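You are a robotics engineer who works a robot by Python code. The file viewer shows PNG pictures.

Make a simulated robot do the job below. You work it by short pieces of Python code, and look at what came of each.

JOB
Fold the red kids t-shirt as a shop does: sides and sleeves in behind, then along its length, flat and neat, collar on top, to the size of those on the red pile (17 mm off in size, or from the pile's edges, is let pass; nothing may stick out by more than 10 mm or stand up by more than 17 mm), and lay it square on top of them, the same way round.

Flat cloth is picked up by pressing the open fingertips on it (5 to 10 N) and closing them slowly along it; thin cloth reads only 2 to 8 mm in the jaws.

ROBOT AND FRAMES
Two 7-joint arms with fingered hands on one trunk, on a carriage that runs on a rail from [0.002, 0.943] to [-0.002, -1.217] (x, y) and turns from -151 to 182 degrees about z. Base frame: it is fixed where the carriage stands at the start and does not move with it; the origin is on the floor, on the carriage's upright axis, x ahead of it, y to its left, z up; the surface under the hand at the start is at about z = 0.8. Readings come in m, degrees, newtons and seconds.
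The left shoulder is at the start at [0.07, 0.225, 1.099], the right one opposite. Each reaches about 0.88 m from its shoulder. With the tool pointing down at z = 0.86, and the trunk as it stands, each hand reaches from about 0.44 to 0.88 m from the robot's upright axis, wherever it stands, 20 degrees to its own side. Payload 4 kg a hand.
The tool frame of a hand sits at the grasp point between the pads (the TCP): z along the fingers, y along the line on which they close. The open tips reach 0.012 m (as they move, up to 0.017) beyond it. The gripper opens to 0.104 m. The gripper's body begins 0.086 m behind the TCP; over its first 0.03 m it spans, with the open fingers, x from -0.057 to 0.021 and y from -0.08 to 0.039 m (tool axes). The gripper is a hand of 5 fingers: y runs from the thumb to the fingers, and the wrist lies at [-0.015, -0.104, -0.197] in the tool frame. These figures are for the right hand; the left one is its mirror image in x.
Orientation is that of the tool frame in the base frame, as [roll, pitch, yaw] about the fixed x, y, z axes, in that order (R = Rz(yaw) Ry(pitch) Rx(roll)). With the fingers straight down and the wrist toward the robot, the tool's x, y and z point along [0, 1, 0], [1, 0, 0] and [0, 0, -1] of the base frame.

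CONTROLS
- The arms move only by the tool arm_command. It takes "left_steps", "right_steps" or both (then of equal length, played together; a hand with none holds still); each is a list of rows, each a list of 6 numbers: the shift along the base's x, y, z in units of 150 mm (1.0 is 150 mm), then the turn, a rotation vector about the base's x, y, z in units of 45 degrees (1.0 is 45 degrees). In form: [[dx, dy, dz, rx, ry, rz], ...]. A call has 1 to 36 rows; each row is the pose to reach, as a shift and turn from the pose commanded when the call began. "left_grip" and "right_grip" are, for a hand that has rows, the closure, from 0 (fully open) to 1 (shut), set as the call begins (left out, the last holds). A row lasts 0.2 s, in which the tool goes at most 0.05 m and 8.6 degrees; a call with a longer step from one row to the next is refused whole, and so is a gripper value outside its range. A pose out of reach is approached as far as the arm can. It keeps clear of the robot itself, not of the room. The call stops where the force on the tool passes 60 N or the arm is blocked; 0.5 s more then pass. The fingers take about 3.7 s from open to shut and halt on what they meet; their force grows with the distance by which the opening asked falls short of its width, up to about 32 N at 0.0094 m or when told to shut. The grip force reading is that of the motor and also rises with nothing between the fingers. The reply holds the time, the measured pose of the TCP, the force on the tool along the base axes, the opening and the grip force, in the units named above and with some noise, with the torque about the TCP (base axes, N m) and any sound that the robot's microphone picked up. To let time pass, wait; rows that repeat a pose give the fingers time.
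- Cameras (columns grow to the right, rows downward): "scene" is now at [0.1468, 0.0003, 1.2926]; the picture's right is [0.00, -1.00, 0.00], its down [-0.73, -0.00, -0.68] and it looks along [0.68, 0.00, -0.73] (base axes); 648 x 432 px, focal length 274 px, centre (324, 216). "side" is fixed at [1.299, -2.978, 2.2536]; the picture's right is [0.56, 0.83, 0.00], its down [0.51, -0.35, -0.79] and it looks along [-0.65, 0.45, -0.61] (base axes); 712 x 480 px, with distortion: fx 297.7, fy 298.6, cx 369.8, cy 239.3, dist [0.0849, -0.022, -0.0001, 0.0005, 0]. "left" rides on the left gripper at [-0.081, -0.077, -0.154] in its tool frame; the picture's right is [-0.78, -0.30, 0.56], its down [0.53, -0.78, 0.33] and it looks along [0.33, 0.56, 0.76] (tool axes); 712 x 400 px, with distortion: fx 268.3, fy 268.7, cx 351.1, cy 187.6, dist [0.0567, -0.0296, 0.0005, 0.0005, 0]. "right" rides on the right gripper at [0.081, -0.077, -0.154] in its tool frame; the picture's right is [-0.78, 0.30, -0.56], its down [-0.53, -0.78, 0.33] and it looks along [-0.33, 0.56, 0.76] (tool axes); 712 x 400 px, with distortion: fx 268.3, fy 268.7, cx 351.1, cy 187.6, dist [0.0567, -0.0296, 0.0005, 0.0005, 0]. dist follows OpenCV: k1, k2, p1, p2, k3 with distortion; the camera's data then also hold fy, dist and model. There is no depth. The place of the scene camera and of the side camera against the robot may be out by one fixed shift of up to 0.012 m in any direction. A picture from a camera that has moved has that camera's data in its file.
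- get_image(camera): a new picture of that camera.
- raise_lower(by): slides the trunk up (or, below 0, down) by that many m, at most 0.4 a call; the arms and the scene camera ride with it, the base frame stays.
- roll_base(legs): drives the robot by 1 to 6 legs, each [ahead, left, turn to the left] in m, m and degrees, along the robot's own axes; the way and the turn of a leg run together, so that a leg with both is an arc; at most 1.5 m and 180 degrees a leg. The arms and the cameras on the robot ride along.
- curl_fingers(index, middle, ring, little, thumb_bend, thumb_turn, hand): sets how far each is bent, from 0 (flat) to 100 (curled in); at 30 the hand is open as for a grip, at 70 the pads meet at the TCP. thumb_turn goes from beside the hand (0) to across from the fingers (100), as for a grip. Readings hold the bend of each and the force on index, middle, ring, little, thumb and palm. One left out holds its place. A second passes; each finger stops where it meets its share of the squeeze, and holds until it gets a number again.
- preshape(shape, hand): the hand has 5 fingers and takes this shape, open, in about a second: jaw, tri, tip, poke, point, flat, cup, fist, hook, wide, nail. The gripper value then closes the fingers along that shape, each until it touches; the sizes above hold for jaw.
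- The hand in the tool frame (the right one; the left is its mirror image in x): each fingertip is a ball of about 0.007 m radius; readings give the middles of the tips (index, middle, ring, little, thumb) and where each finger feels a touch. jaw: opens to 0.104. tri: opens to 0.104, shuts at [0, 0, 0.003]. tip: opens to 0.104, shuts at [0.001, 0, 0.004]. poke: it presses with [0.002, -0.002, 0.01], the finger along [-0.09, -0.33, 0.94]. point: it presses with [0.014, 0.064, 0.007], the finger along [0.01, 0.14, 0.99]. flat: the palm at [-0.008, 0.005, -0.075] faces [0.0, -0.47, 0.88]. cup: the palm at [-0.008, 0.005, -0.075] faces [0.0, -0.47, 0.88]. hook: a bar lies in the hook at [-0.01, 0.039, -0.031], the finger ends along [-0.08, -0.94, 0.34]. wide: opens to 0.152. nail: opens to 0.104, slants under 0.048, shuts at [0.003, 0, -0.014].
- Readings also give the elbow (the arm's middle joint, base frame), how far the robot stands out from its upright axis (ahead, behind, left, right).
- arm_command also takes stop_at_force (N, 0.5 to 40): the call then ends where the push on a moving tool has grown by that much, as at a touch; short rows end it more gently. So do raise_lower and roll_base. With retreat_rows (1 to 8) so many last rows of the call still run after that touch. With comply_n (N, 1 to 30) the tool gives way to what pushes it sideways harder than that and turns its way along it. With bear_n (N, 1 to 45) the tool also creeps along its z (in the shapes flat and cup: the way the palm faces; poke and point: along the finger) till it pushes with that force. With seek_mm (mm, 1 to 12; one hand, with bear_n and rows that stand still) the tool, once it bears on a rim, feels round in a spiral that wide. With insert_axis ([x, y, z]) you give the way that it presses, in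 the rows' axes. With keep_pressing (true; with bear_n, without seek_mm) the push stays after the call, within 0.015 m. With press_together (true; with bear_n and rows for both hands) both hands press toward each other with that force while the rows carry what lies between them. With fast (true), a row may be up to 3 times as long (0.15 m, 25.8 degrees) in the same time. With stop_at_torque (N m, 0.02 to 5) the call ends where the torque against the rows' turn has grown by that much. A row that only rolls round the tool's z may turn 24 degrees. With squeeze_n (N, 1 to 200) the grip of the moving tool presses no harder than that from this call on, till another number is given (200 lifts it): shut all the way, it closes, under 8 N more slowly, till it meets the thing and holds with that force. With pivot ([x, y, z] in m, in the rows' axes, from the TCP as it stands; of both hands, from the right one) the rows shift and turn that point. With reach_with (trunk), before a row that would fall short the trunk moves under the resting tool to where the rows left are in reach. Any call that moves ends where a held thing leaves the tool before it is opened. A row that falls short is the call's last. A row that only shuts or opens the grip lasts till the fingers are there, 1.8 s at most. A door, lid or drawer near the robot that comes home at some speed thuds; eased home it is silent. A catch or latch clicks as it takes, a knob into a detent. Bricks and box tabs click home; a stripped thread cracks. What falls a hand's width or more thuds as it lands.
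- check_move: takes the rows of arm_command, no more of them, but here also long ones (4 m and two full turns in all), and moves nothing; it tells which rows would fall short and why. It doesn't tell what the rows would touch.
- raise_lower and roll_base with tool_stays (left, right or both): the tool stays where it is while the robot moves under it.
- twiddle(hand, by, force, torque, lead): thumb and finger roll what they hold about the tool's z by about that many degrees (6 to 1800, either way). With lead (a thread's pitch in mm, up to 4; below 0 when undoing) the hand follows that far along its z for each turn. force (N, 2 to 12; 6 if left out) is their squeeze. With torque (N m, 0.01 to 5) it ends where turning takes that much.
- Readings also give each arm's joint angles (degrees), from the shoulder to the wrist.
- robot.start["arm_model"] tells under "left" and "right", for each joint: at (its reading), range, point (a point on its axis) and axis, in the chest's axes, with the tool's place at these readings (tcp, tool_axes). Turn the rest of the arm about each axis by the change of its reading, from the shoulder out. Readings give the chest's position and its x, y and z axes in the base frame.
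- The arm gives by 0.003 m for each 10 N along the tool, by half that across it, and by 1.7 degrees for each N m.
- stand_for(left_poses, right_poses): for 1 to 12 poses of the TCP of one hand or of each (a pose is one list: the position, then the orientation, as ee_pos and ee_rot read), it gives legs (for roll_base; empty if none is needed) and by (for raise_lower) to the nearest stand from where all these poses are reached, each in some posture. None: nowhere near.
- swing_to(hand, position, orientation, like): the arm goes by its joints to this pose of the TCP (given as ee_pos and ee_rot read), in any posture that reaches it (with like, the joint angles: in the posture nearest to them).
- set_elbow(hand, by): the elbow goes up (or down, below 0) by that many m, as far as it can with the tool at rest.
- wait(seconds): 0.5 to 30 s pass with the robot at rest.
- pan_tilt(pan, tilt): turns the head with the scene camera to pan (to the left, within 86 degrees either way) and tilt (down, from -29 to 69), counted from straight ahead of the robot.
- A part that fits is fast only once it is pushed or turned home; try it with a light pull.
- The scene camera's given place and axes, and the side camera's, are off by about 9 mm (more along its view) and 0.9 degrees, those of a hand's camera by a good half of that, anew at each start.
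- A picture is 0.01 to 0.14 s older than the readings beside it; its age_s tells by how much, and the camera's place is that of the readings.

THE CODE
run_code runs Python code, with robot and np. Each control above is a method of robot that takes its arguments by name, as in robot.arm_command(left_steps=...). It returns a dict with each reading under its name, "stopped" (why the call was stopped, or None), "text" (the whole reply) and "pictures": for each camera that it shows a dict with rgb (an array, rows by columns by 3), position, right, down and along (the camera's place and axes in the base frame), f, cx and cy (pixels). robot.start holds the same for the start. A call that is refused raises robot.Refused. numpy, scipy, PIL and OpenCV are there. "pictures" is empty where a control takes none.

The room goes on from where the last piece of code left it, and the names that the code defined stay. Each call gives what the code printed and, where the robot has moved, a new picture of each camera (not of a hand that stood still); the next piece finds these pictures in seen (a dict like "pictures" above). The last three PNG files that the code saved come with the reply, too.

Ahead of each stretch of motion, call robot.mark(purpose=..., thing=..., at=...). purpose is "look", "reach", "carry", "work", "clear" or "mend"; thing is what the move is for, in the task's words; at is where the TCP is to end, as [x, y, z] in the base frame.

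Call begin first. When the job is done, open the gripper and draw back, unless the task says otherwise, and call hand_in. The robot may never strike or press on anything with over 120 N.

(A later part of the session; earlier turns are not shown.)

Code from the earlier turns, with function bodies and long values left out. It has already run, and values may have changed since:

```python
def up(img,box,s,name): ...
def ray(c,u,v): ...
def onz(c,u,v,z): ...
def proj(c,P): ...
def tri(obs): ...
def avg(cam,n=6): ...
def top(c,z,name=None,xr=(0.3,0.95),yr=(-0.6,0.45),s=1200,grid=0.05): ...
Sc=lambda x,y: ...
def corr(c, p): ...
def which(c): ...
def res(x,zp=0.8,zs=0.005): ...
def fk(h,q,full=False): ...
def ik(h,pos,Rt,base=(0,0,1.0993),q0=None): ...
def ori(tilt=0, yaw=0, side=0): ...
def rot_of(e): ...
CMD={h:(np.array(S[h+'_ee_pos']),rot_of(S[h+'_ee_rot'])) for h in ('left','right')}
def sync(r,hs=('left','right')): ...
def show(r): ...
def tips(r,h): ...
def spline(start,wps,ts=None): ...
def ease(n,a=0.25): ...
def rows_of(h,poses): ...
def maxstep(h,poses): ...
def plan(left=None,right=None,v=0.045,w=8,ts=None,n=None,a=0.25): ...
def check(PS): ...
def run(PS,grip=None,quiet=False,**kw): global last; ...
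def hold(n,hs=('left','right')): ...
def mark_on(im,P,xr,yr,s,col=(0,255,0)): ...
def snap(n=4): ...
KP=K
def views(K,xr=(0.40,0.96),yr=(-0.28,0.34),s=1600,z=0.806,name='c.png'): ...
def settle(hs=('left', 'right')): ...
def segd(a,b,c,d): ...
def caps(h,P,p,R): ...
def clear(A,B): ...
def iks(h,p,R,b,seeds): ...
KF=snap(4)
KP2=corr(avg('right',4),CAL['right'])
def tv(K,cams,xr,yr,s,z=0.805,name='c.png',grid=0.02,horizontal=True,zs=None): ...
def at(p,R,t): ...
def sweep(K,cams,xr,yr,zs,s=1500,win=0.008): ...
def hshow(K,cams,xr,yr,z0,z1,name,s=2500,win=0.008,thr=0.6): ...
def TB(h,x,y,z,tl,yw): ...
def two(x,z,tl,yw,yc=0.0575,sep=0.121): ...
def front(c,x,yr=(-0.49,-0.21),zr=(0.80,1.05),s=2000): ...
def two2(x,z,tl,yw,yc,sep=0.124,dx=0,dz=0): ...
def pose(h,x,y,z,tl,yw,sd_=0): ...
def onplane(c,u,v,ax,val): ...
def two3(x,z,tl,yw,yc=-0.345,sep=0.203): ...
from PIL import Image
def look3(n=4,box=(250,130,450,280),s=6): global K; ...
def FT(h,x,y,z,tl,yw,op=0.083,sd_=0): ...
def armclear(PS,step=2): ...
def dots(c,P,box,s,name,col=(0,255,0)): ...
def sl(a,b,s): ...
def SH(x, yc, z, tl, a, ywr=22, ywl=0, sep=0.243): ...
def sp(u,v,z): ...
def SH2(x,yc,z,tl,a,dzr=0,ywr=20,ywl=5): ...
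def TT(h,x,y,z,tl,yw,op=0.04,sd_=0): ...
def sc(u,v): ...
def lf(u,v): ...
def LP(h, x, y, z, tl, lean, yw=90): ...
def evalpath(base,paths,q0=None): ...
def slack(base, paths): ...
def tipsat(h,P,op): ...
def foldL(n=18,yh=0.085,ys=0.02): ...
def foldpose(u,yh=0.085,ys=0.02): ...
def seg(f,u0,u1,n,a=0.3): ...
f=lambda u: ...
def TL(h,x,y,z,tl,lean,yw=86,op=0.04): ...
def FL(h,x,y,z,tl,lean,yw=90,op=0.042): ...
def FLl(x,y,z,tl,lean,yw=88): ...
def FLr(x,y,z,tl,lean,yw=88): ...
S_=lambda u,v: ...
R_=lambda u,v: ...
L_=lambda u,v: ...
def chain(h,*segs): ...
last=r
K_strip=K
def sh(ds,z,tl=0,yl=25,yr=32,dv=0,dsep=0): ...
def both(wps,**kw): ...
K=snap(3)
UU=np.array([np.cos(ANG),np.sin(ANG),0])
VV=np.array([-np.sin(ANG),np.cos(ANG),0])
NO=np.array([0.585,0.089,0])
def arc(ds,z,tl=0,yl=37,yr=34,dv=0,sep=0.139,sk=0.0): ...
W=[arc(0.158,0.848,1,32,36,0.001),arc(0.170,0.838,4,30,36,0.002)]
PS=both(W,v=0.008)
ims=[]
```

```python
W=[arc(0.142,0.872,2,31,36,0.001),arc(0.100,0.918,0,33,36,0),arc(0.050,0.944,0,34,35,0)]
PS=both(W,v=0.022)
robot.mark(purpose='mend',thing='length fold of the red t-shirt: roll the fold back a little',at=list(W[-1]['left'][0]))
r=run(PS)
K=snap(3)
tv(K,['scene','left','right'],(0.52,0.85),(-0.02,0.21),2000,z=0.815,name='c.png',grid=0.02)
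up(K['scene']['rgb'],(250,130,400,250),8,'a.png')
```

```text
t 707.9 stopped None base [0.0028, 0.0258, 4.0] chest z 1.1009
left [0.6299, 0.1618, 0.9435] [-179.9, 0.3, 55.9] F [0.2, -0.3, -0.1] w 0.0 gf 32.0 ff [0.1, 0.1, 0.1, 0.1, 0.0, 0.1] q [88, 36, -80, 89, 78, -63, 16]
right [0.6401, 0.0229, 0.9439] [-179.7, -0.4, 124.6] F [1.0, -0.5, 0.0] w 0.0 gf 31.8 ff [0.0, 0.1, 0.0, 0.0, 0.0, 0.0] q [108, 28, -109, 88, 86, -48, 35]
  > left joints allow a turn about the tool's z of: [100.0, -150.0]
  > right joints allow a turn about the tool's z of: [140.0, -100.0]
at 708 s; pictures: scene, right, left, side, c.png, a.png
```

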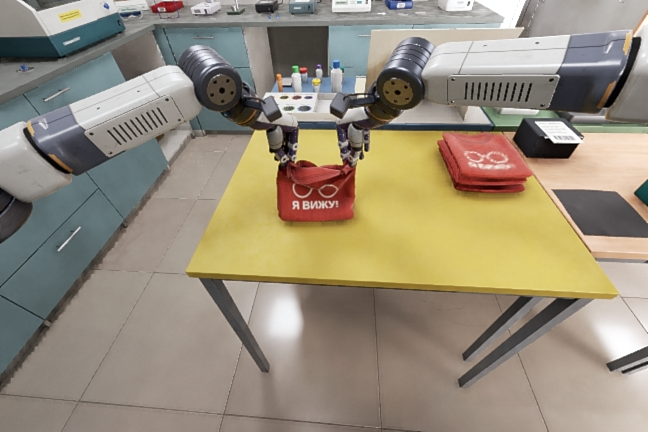

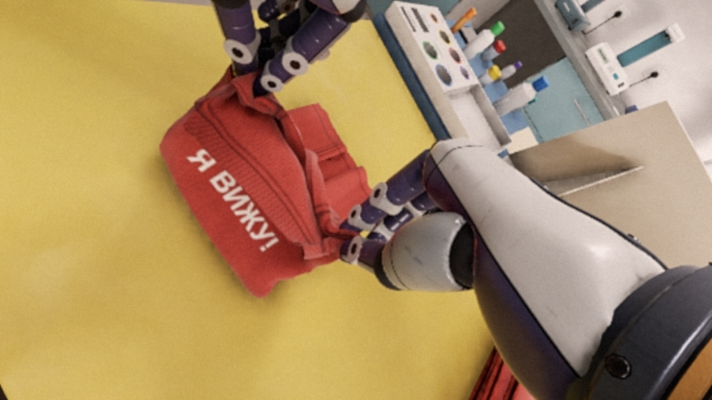

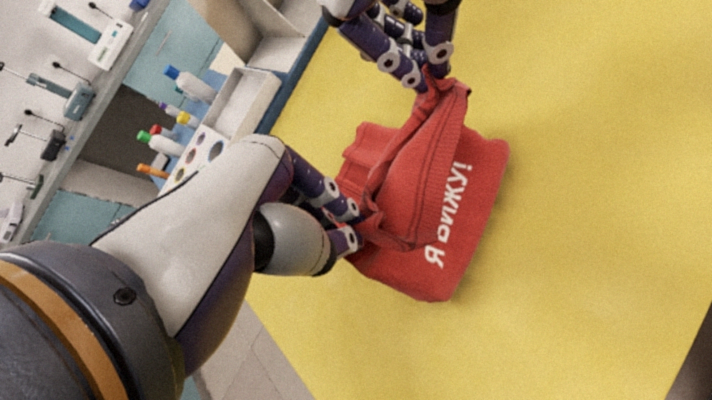

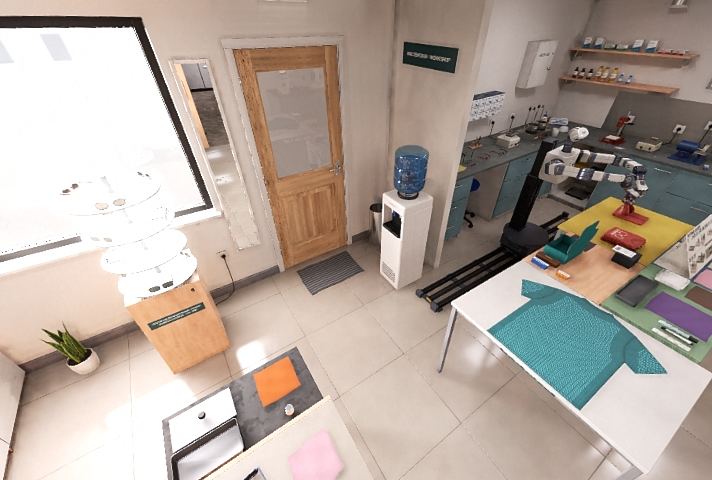

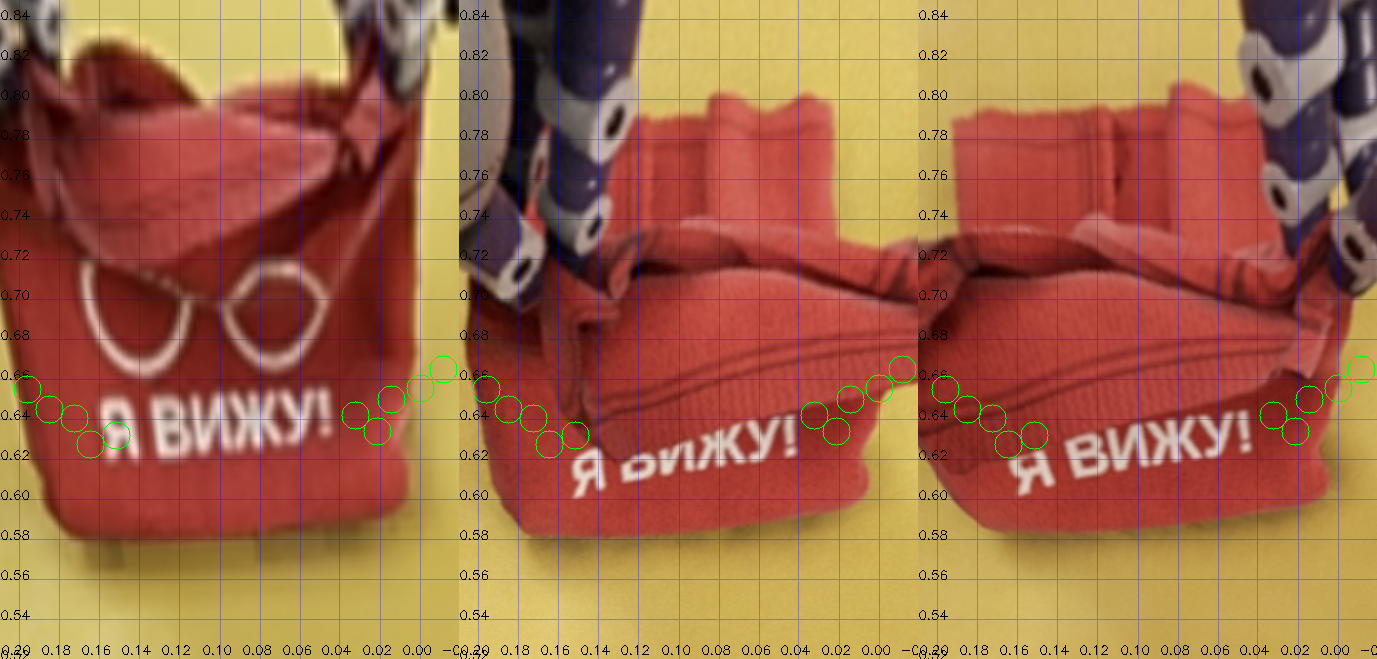

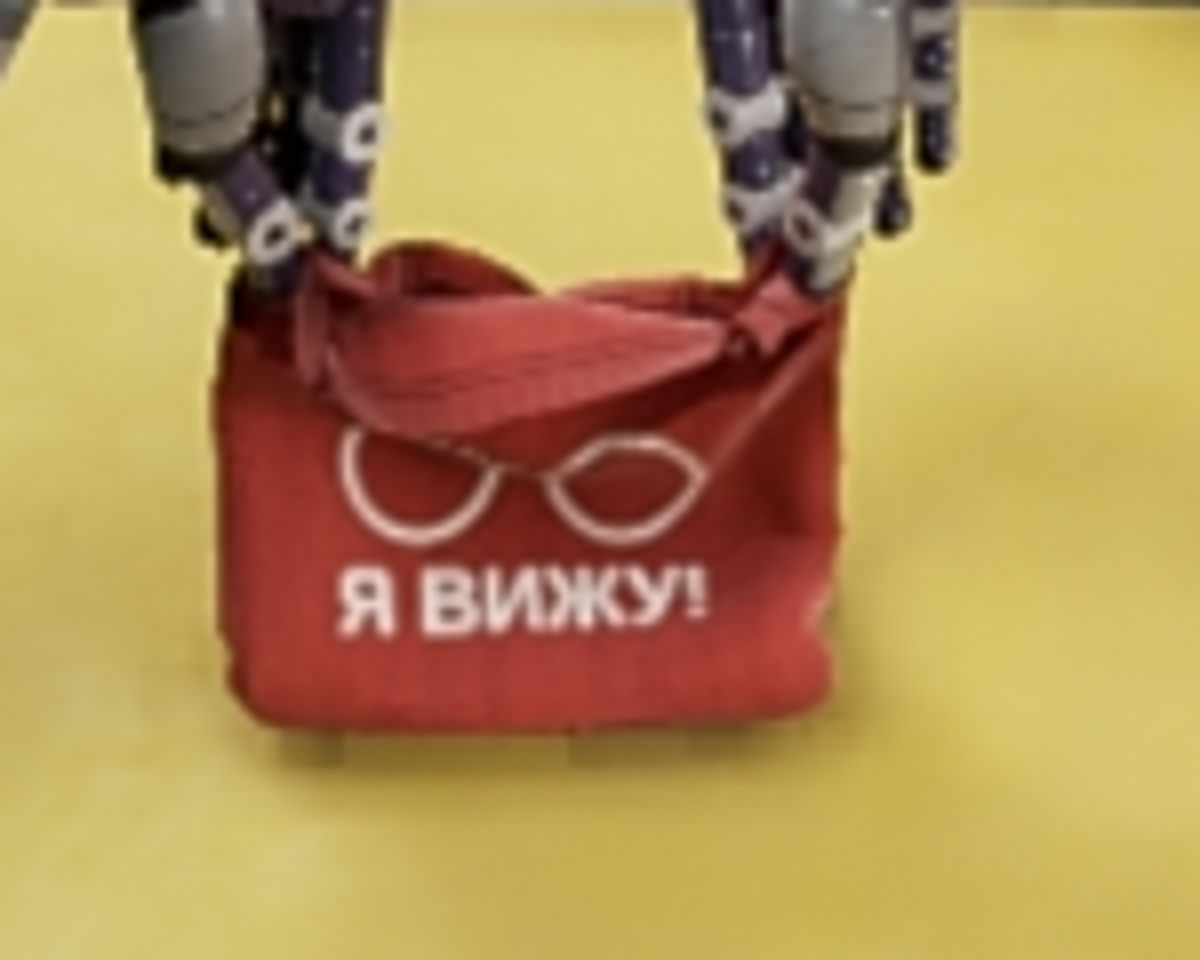

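```python
W=[arc(0.078,0.938,0,34,35,0),arc(0.104,0.919,0,33,36),arc(0.128,0.886,0,32,36,0.001),arc(0.138,0.857,2,31,36,0.001),arc(0.146,0.840,4,30,36,0.002)]
PS=both(W,v=0.018)
robot.mark(purpose='work',thing='red t-shirt: fold it along its length, collar over the hem',at=list(W[-1]['left'][0]))
r=run(PS)
K=snap(4)
tv(K,['scene','left','right'],(0.56,0.85),(-0.02,0.21),2300,z=0.822,name='c.png',grid=0.02)
up(K['scene']['rgb'],(250,130,400,250),8,'a.png')
Z,Q=hshow(K,['right','left'],(0.56,0.82),(-0.02,0.21),0.80,0.86,'l.png',s=3000,win=0.008,thr=0.6)
```

```text
t 710.6 stopped None base [0.0028, 0.0258, 4.0] chest z 1.0988
left [0.7257, 0.1702, 0.8401] [176.1, 0.1, 59.7] F [-0.1, -0.6, 0.5] w 0.0 gf 32.1 ff [0.1, 0.0, 0.1, 0.0, 0.0, 0.1] q [79, 25, -81, 64, 76, -48, 5]
right [0.7354, 0.0319, 0.8399] [176.1, -0.1, 125.9] F [0.8, -0.7, 0.7] w 0.0 gf 32.3 ff [0.0, 0.0, 0.1, 0.1, 0.0, 0.0] q [92, 19, -108, 62, 89, -36, 17]
  > left joints allow a turn about the tool's z of: [50.0, -110.0]
  > right joints allow a turn about the tool's z of: [100.0, -50.0]
at 712 s; pictures: scene, right, left, side, c.png, a.png, l.png
```

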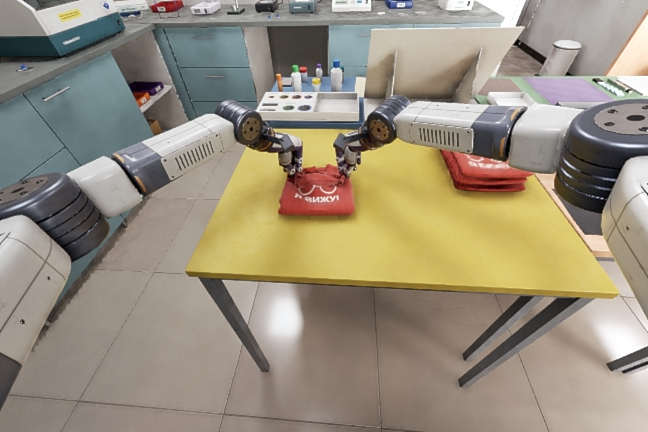

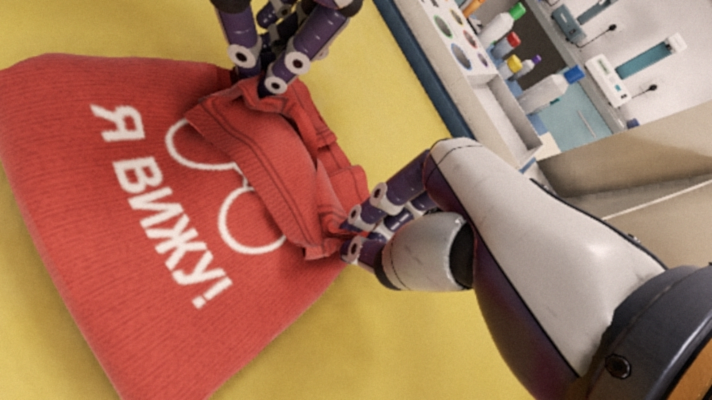

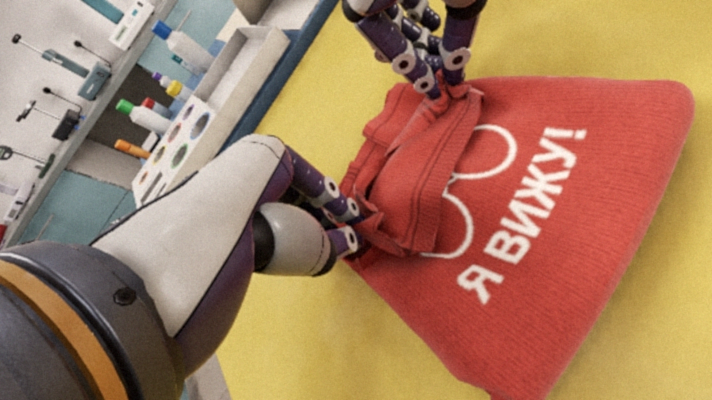

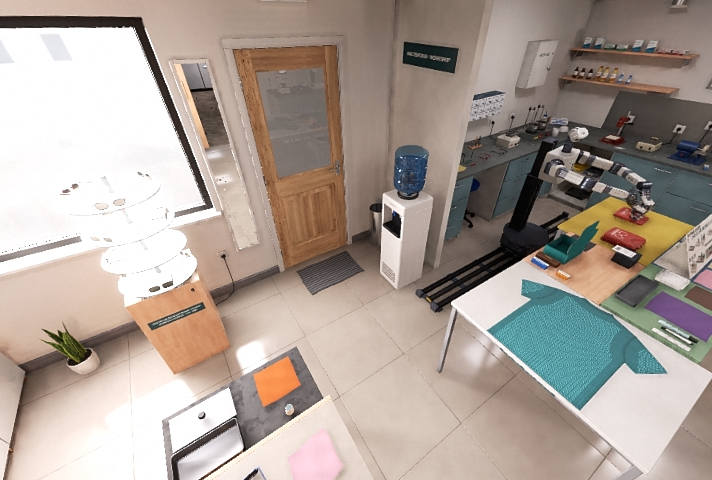

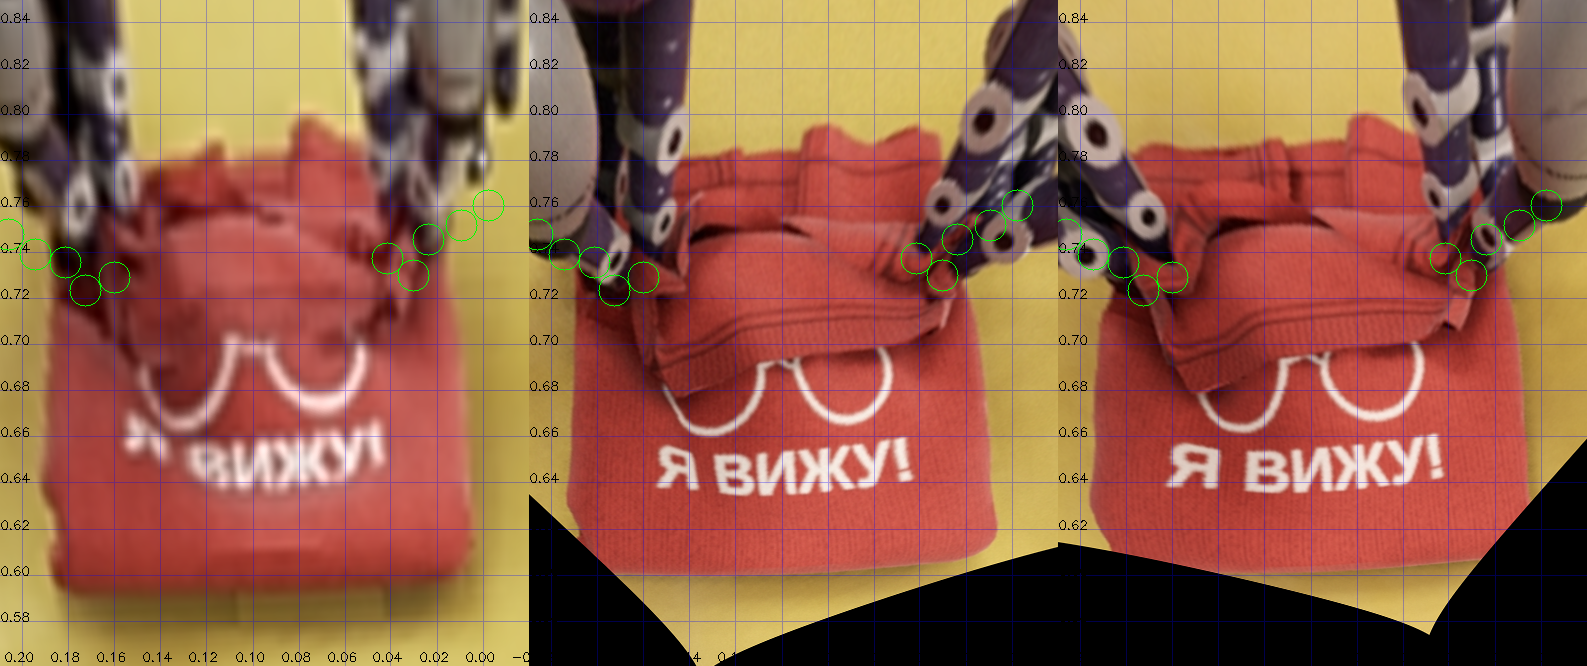

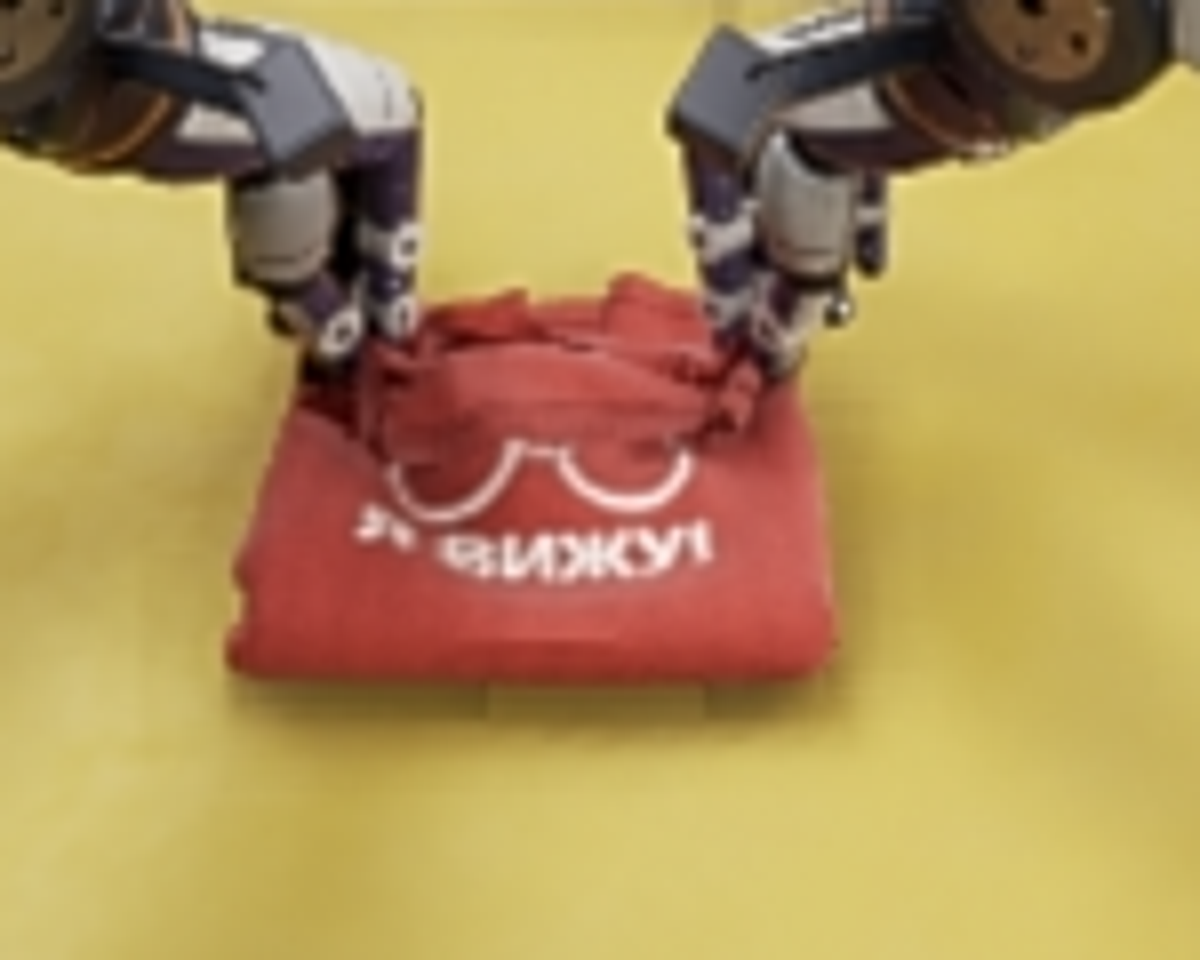

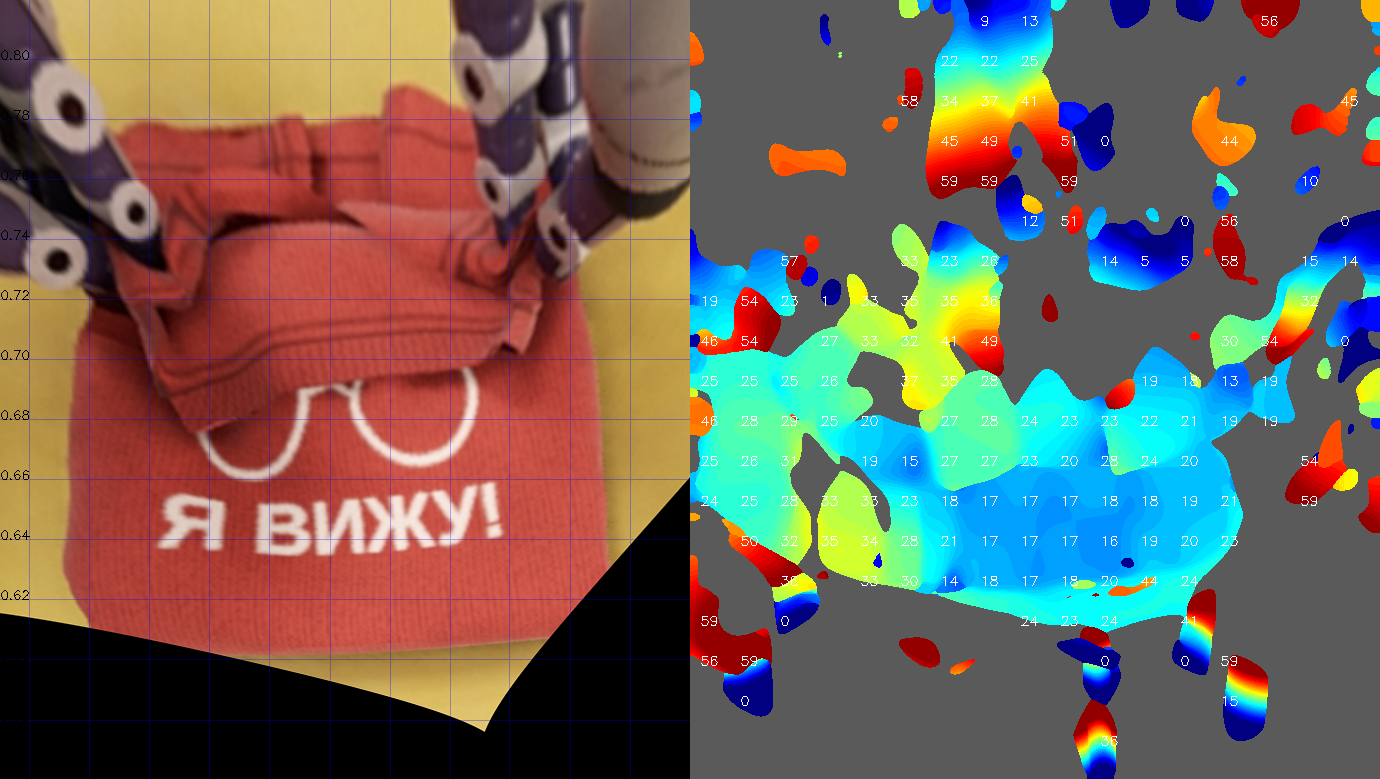

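```python
from scipy.interpolate import PchipInterpolator as PC
def thumbs_path(keys,n,opf,op0=0.0):
    # keys: list of (t, {h:(x,y,z,tilt,yaw)})
    ts=[k[0] for k in keys]; out={}
    for h in keys[0][1]:
        f=PC(ts,np.array([k[1][h] for k in keys],float),axis=0); out[h]=[]
        for i in range(n):
            x,y,z,tl,yw=f((i+1)/n)
            o=op0+np.sign(opf-op0)*min(abs(opf-op0),0.028*(0.2*(i+1)+0.15))
            out[h].append(TT(h,x,y,z,tl,yw,o))
    return out
def lat(ds,v): return (NO+UU*ds+VV*v)[:2]
tl_,tr_=tips(last,'left')[4],tips(last,'right')[4]
t0={h:tipsat(h,CMD[h],0.0)[3] for h in ('left','right')}
print(tl_,tr_,t0)
keys=[(0,{'left':(*t0['left'],4,30),'right':(*t0['right'],4,36)}),
      (0.33,{'left':(*lat(0.146,0.074),0.833,13,27),'right':(*lat(0.146,-0.070),0.833,13,33)}),
      (0.6,{'left':(*lat(0.172,0.071),0.829,24,23),'right':(*lat(0.172,-0.067),0.830,24,30)}),
      (0.85,{'left':(*lat(0.206,0.068),0.828,29,21),'right':(*lat(0.206,-0.064),0.830,29,28)}),
      (1,{'left':(*lat(0.218,0.066),0.828,30,20),'right':(*lat(0.218,-0.063),0.830,30,28)})]
PS=thumbs_path(keys,14,0.056)
print([maxstep(h,PS[h]) for h in PS]); check(PS); print(armclear(PS))
print(np.round(tipsat('left',PS['left'][-1],0.056),3).tolist(),np.round(tipsat('right',PS['right'][-1],0.056),3).tolist())
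```

```text
[0.723488   0.17276051 0.83707332] [0.73007312 0.03039959 0.8352392 ] {'left': array([0.71864129, 0.17488638, 0.83644926]), 'right': array([0.72926442, 0.02780623, 0.83644926])}
[(np.float64(0.010842990082804217), np.float64(3.4839843907527865)), (np.float64(0.010921143555700147), np.float64(3.3810413306894014))]
14 rows: every row is in reach
left fingertips at the last pose, as now bent (base frame): [[0.833, 0.15, 0.848], [0.834, 0.172, 0.848], [0.836, 0.186, 0.848], [0.837, 0.202, 0.86], [0.825, 0.161, 0.845]]
right fingertips at the last pose, as now bent (base frame): [[0.837, 0.066, 0.85], [0.843, 0.046, 0.849], [0.846, 0.031, 0.851], [0.849, 0.015, 0.863], [0.83, 0.055, 0.844]]
[np.float64(0.045), np.float64(0.043), np.float64(0.041), np.float64(0.039), np.float64(0.033), np.float64(0.029), np.float64(0.026), np.float64(0.024)]
[[0.855, 0.144, 0.863], [0.86, 0.16, 0.863], [0.864, 0.176, 0.867], [0.798, 0.171, 0.828]] [[0.86, 0.077, 0.865], [0.868, 0.062, 0.865], [0.874, 0.046, 0.869], [0.807, 0.042, 0.83]]
at 712 s; pictures: scene, side
```

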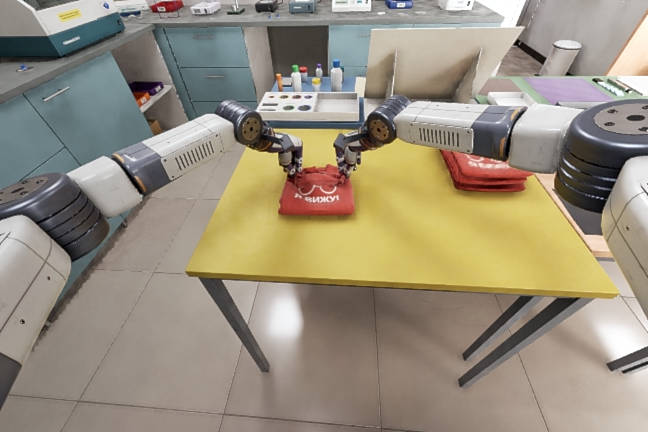

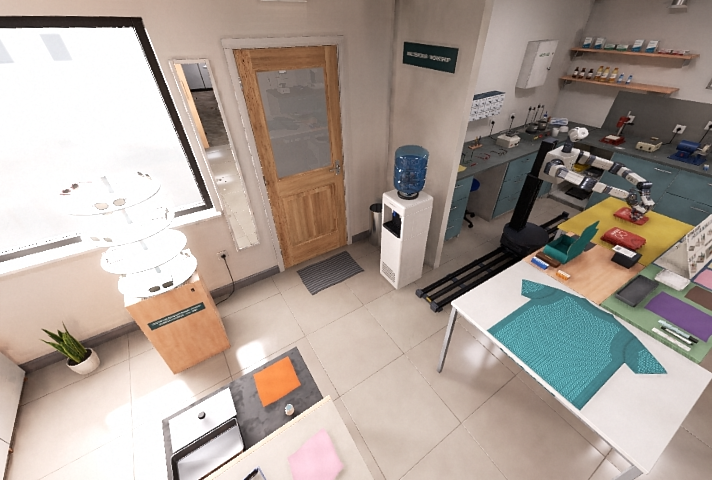

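```python
PSb=PS
robot.mark(purpose='work',thing='collar of the red t-shirt: let go and brush it forward',at=list(PSb['left'][-1][0]))
r=run({h:PSb[h][:9] for h in PSb},grip=1-0.056/0.104)
print(np.round(tips(r,'left')[4],4),np.round(tips(r,'right')[4],4))
look3(3,box=(250,120,400,240),s=8)
tv(K,['scene','left','right'],(0.58,0.87),(-0.02,0.21),2300,z=0.825,name='l.png',grid=0.02)
```

```text
t 714.0 stopped None base [0.0028, 0.0258, 4.0] chest z 1.0974
left [0.7848, 0.1601, 0.8464] [155.4, 0.0, 67.1] F [0.2, 0.0, 0.3] w 0.0558 gf 0.0 ff [0.0, 0.0, 0.0, 0.0, 0.0, 0.0] q [72, 25, -78, 63, 54, -27, 23]
right [0.7934, 0.0508, 0.8474] [155.1, -0.5, 119.6] F [0.6, -0.7, 0.2] w 0.0558 gf 0.0 ff [0.0, 0.0, 0.0, 0.1, 0.0, 0.0] q [86, 18, -106, 61, 46, -19, 56]
  > left joints allow a turn about the tool's z of: [0.0, -110.0]
  > right joints allow a turn about the tool's z of: [100.0, 0.0]
[0.7553 0.1719 0.8287] [0.7662 0.0347 0.8301]
at 715 s; pictures: scene, right, left, side, a.png, r.png, l.png
```

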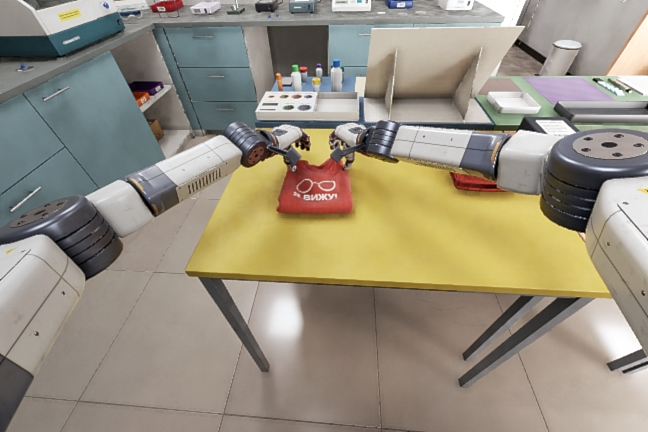

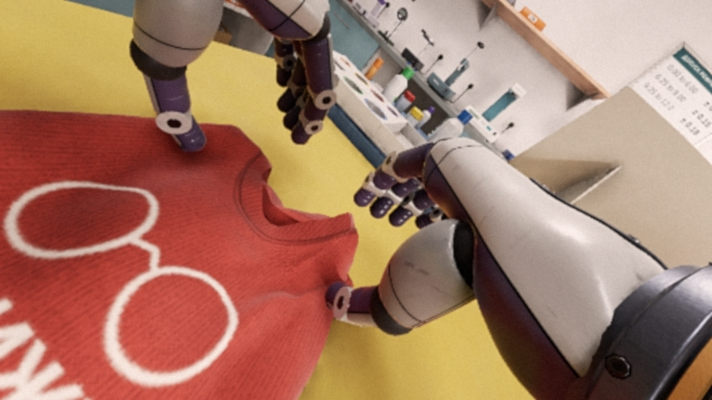

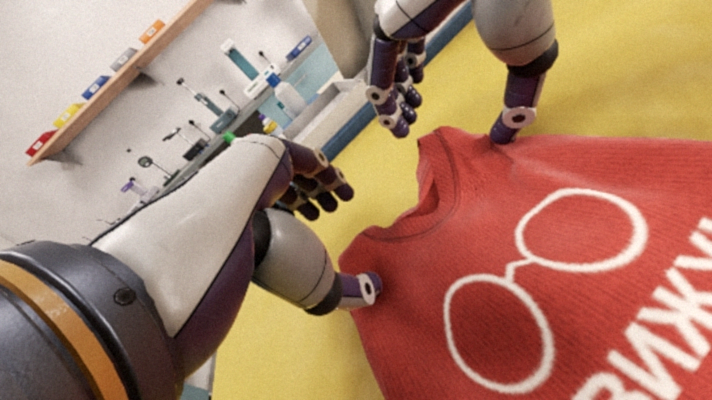

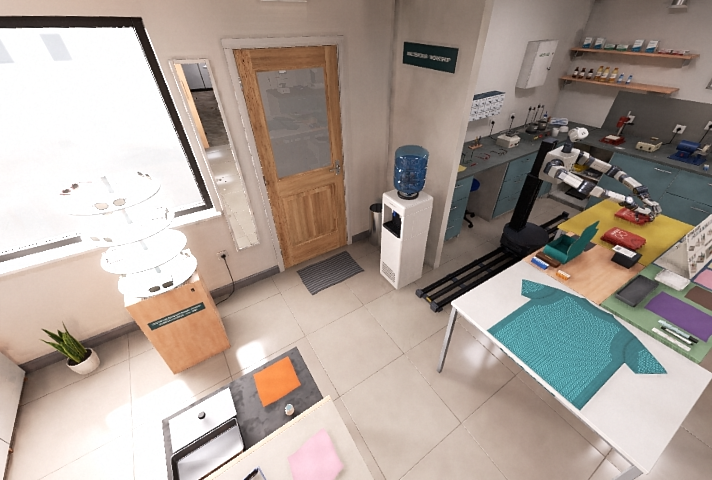

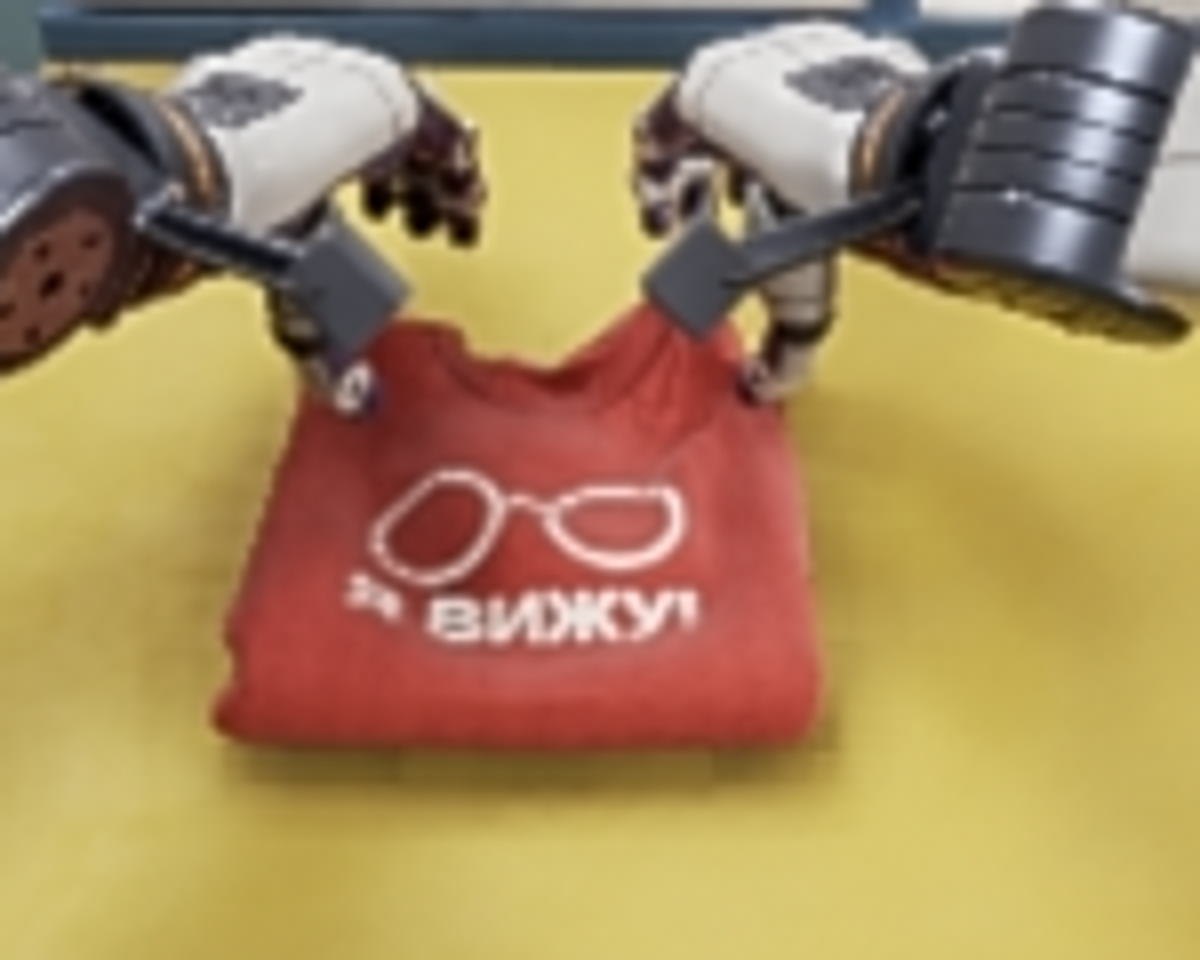

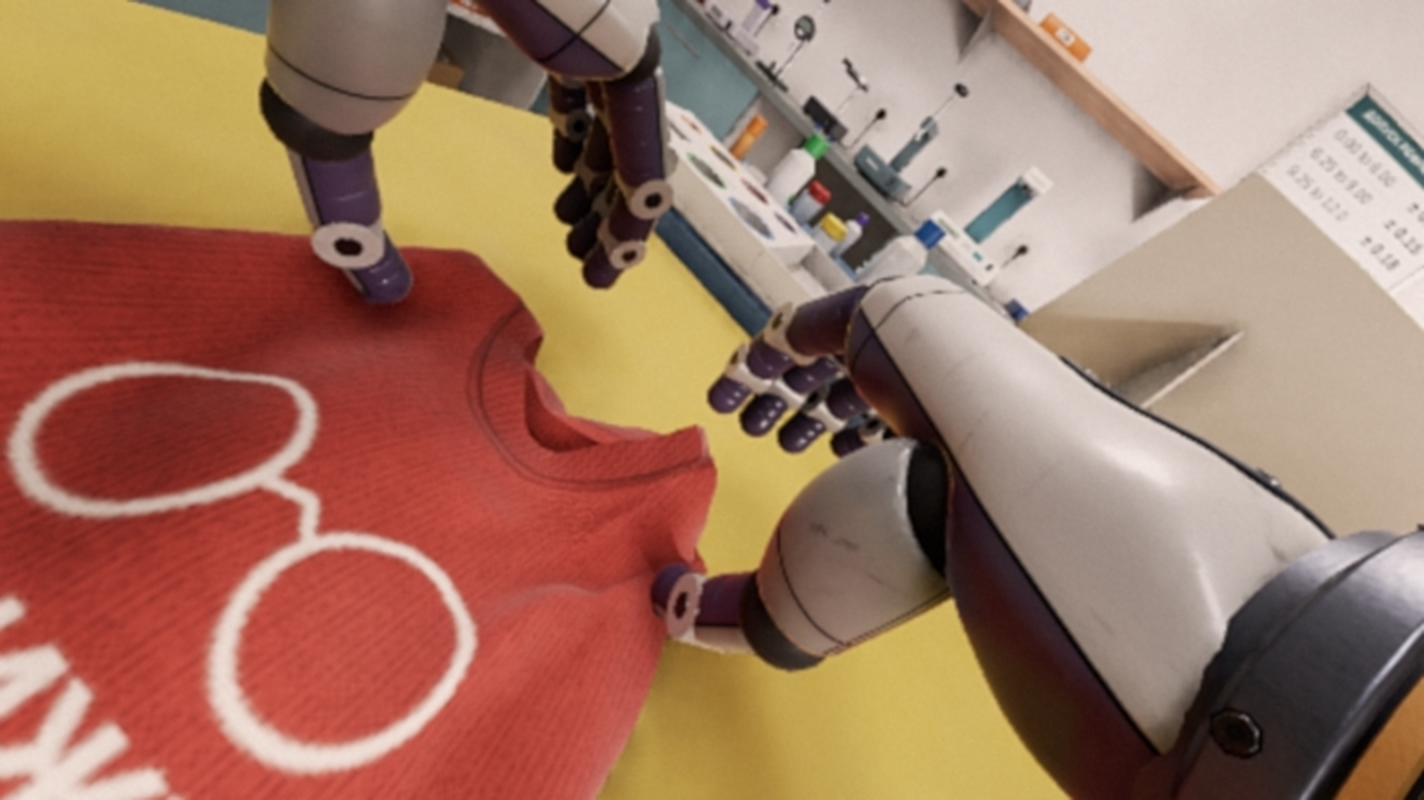

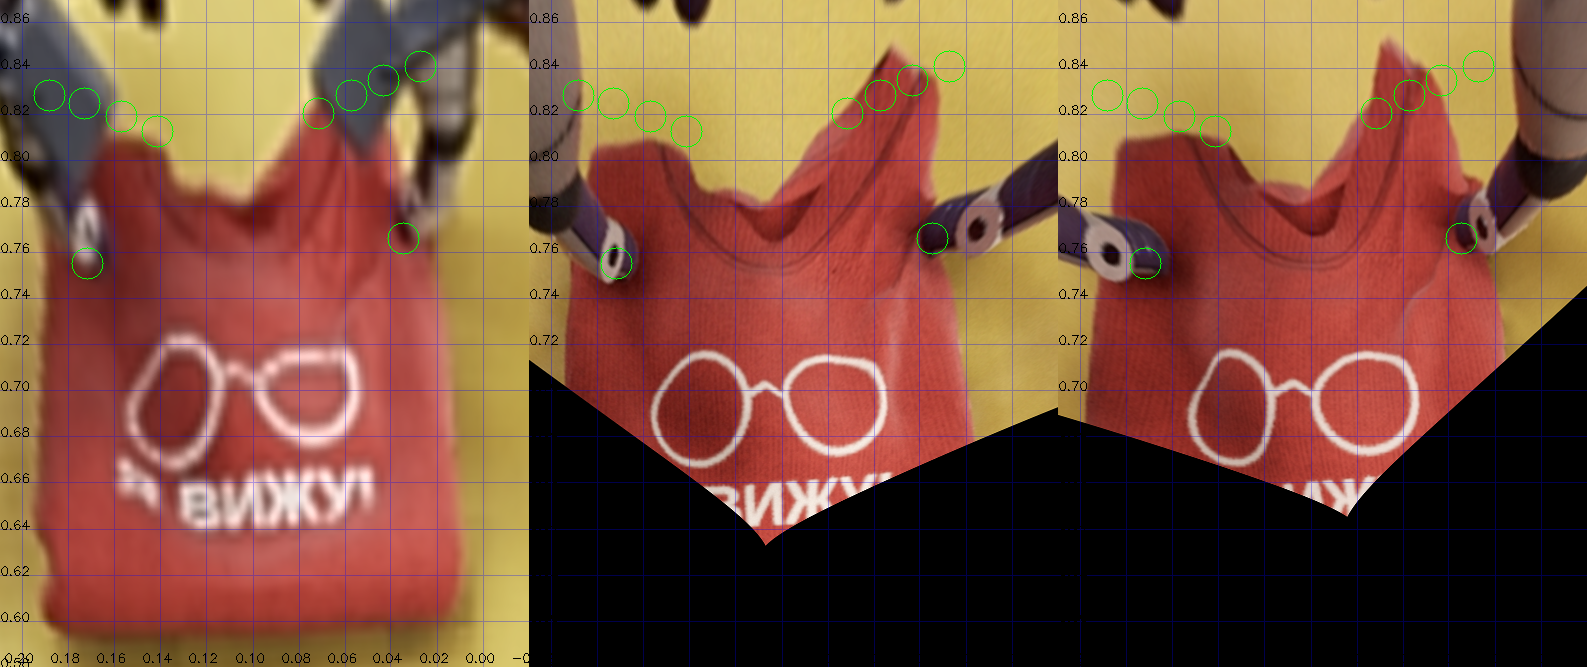

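```python
W1={'left':TT('left',0.752,0.176,0.850,20,27,0.056),'right':TT('right',0.763,0.030,0.852,20,34,0.056)}
W2={'left':pose('left',0.760,0.198,0.888,4,50),'right':pose('right',0.772,0.018,0.888,4,58)}
PS=both([W1,W2],v=0.02,w=7)
check(PS); print(armclear(PS))
robot.mark(purpose='reach',thing='collar end of the folded red t-shirt, both side edges',at=list(W2['left'][0]))
r=run(PS,grip=0.58)
look3(5,box=(250,120,400,240),s=8)
tv(K,['scene','left','right'],(0.58,0.87),(-0.02,0.22),2200,z=0.820,name='c.png',grid=0.02)
Z,Q=hshow(K,['right','left'],(0.58,0.85),(-0.01,0.22),0.80,0.85,'l.png',s=3000,win=0.008,thr=0.6)
up(K['scene']['rgb'],(250,120,400,240),8,'a.png')
K_fold=K
```

```text
7 rows: every row is in reach
left fingertips at the last pose, as now bent (base frame): [[0.778, 0.167, 0.886], [0.791, 0.178, 0.886], [0.804, 0.189, 0.889], [0.817, 0.196, 0.903], [0.737, 0.225, 0.883]]
right fingertips at the last pose, as now bent (base frame): [[0.785, 0.051, 0.886], [0.8, 0.041, 0.886], [0.814, 0.034, 0.89], [0.828, 0.026, 0.902], [0.753, -0.013, 0.883]]
[np.float64(0.039), np.float64(0.059), np.float64(0.077), np.float64(0.098), np.float64(0.098)]
t 716.7 stopped None base [0.0028, 0.0258, 4.0] chest z 1.098
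left [0.7601, 0.197, 0.8883] [176.4, 0.2, 39.6] F [0.1, -0.2, -0.1] w 0.0444 gf 0.1 ff [0.1, 0.0, 0.0, 0.0, 0.1, 0.1] q [84, 15, -72, 33, 100, -62, -44]
right [0.7711, 0.0184, 0.8885] [176.1, -0.4, 147.9] F [0.9, -0.4, 0.2] w 0.0438 gf 0.0 ff [0.0, 0.0, 0.0, 0.0, 0.0, 0.0] q [89, 10, -92, 32, 117, -55, -41]
  > left joints allow a turn about the tool's z of: [10.0, -110.0]
  > right joints allow a turn about the tool's z of: [100.0, 0.0]
at 717 s; pictures: scene, right, left, side, c.png, l.png, a.png
```

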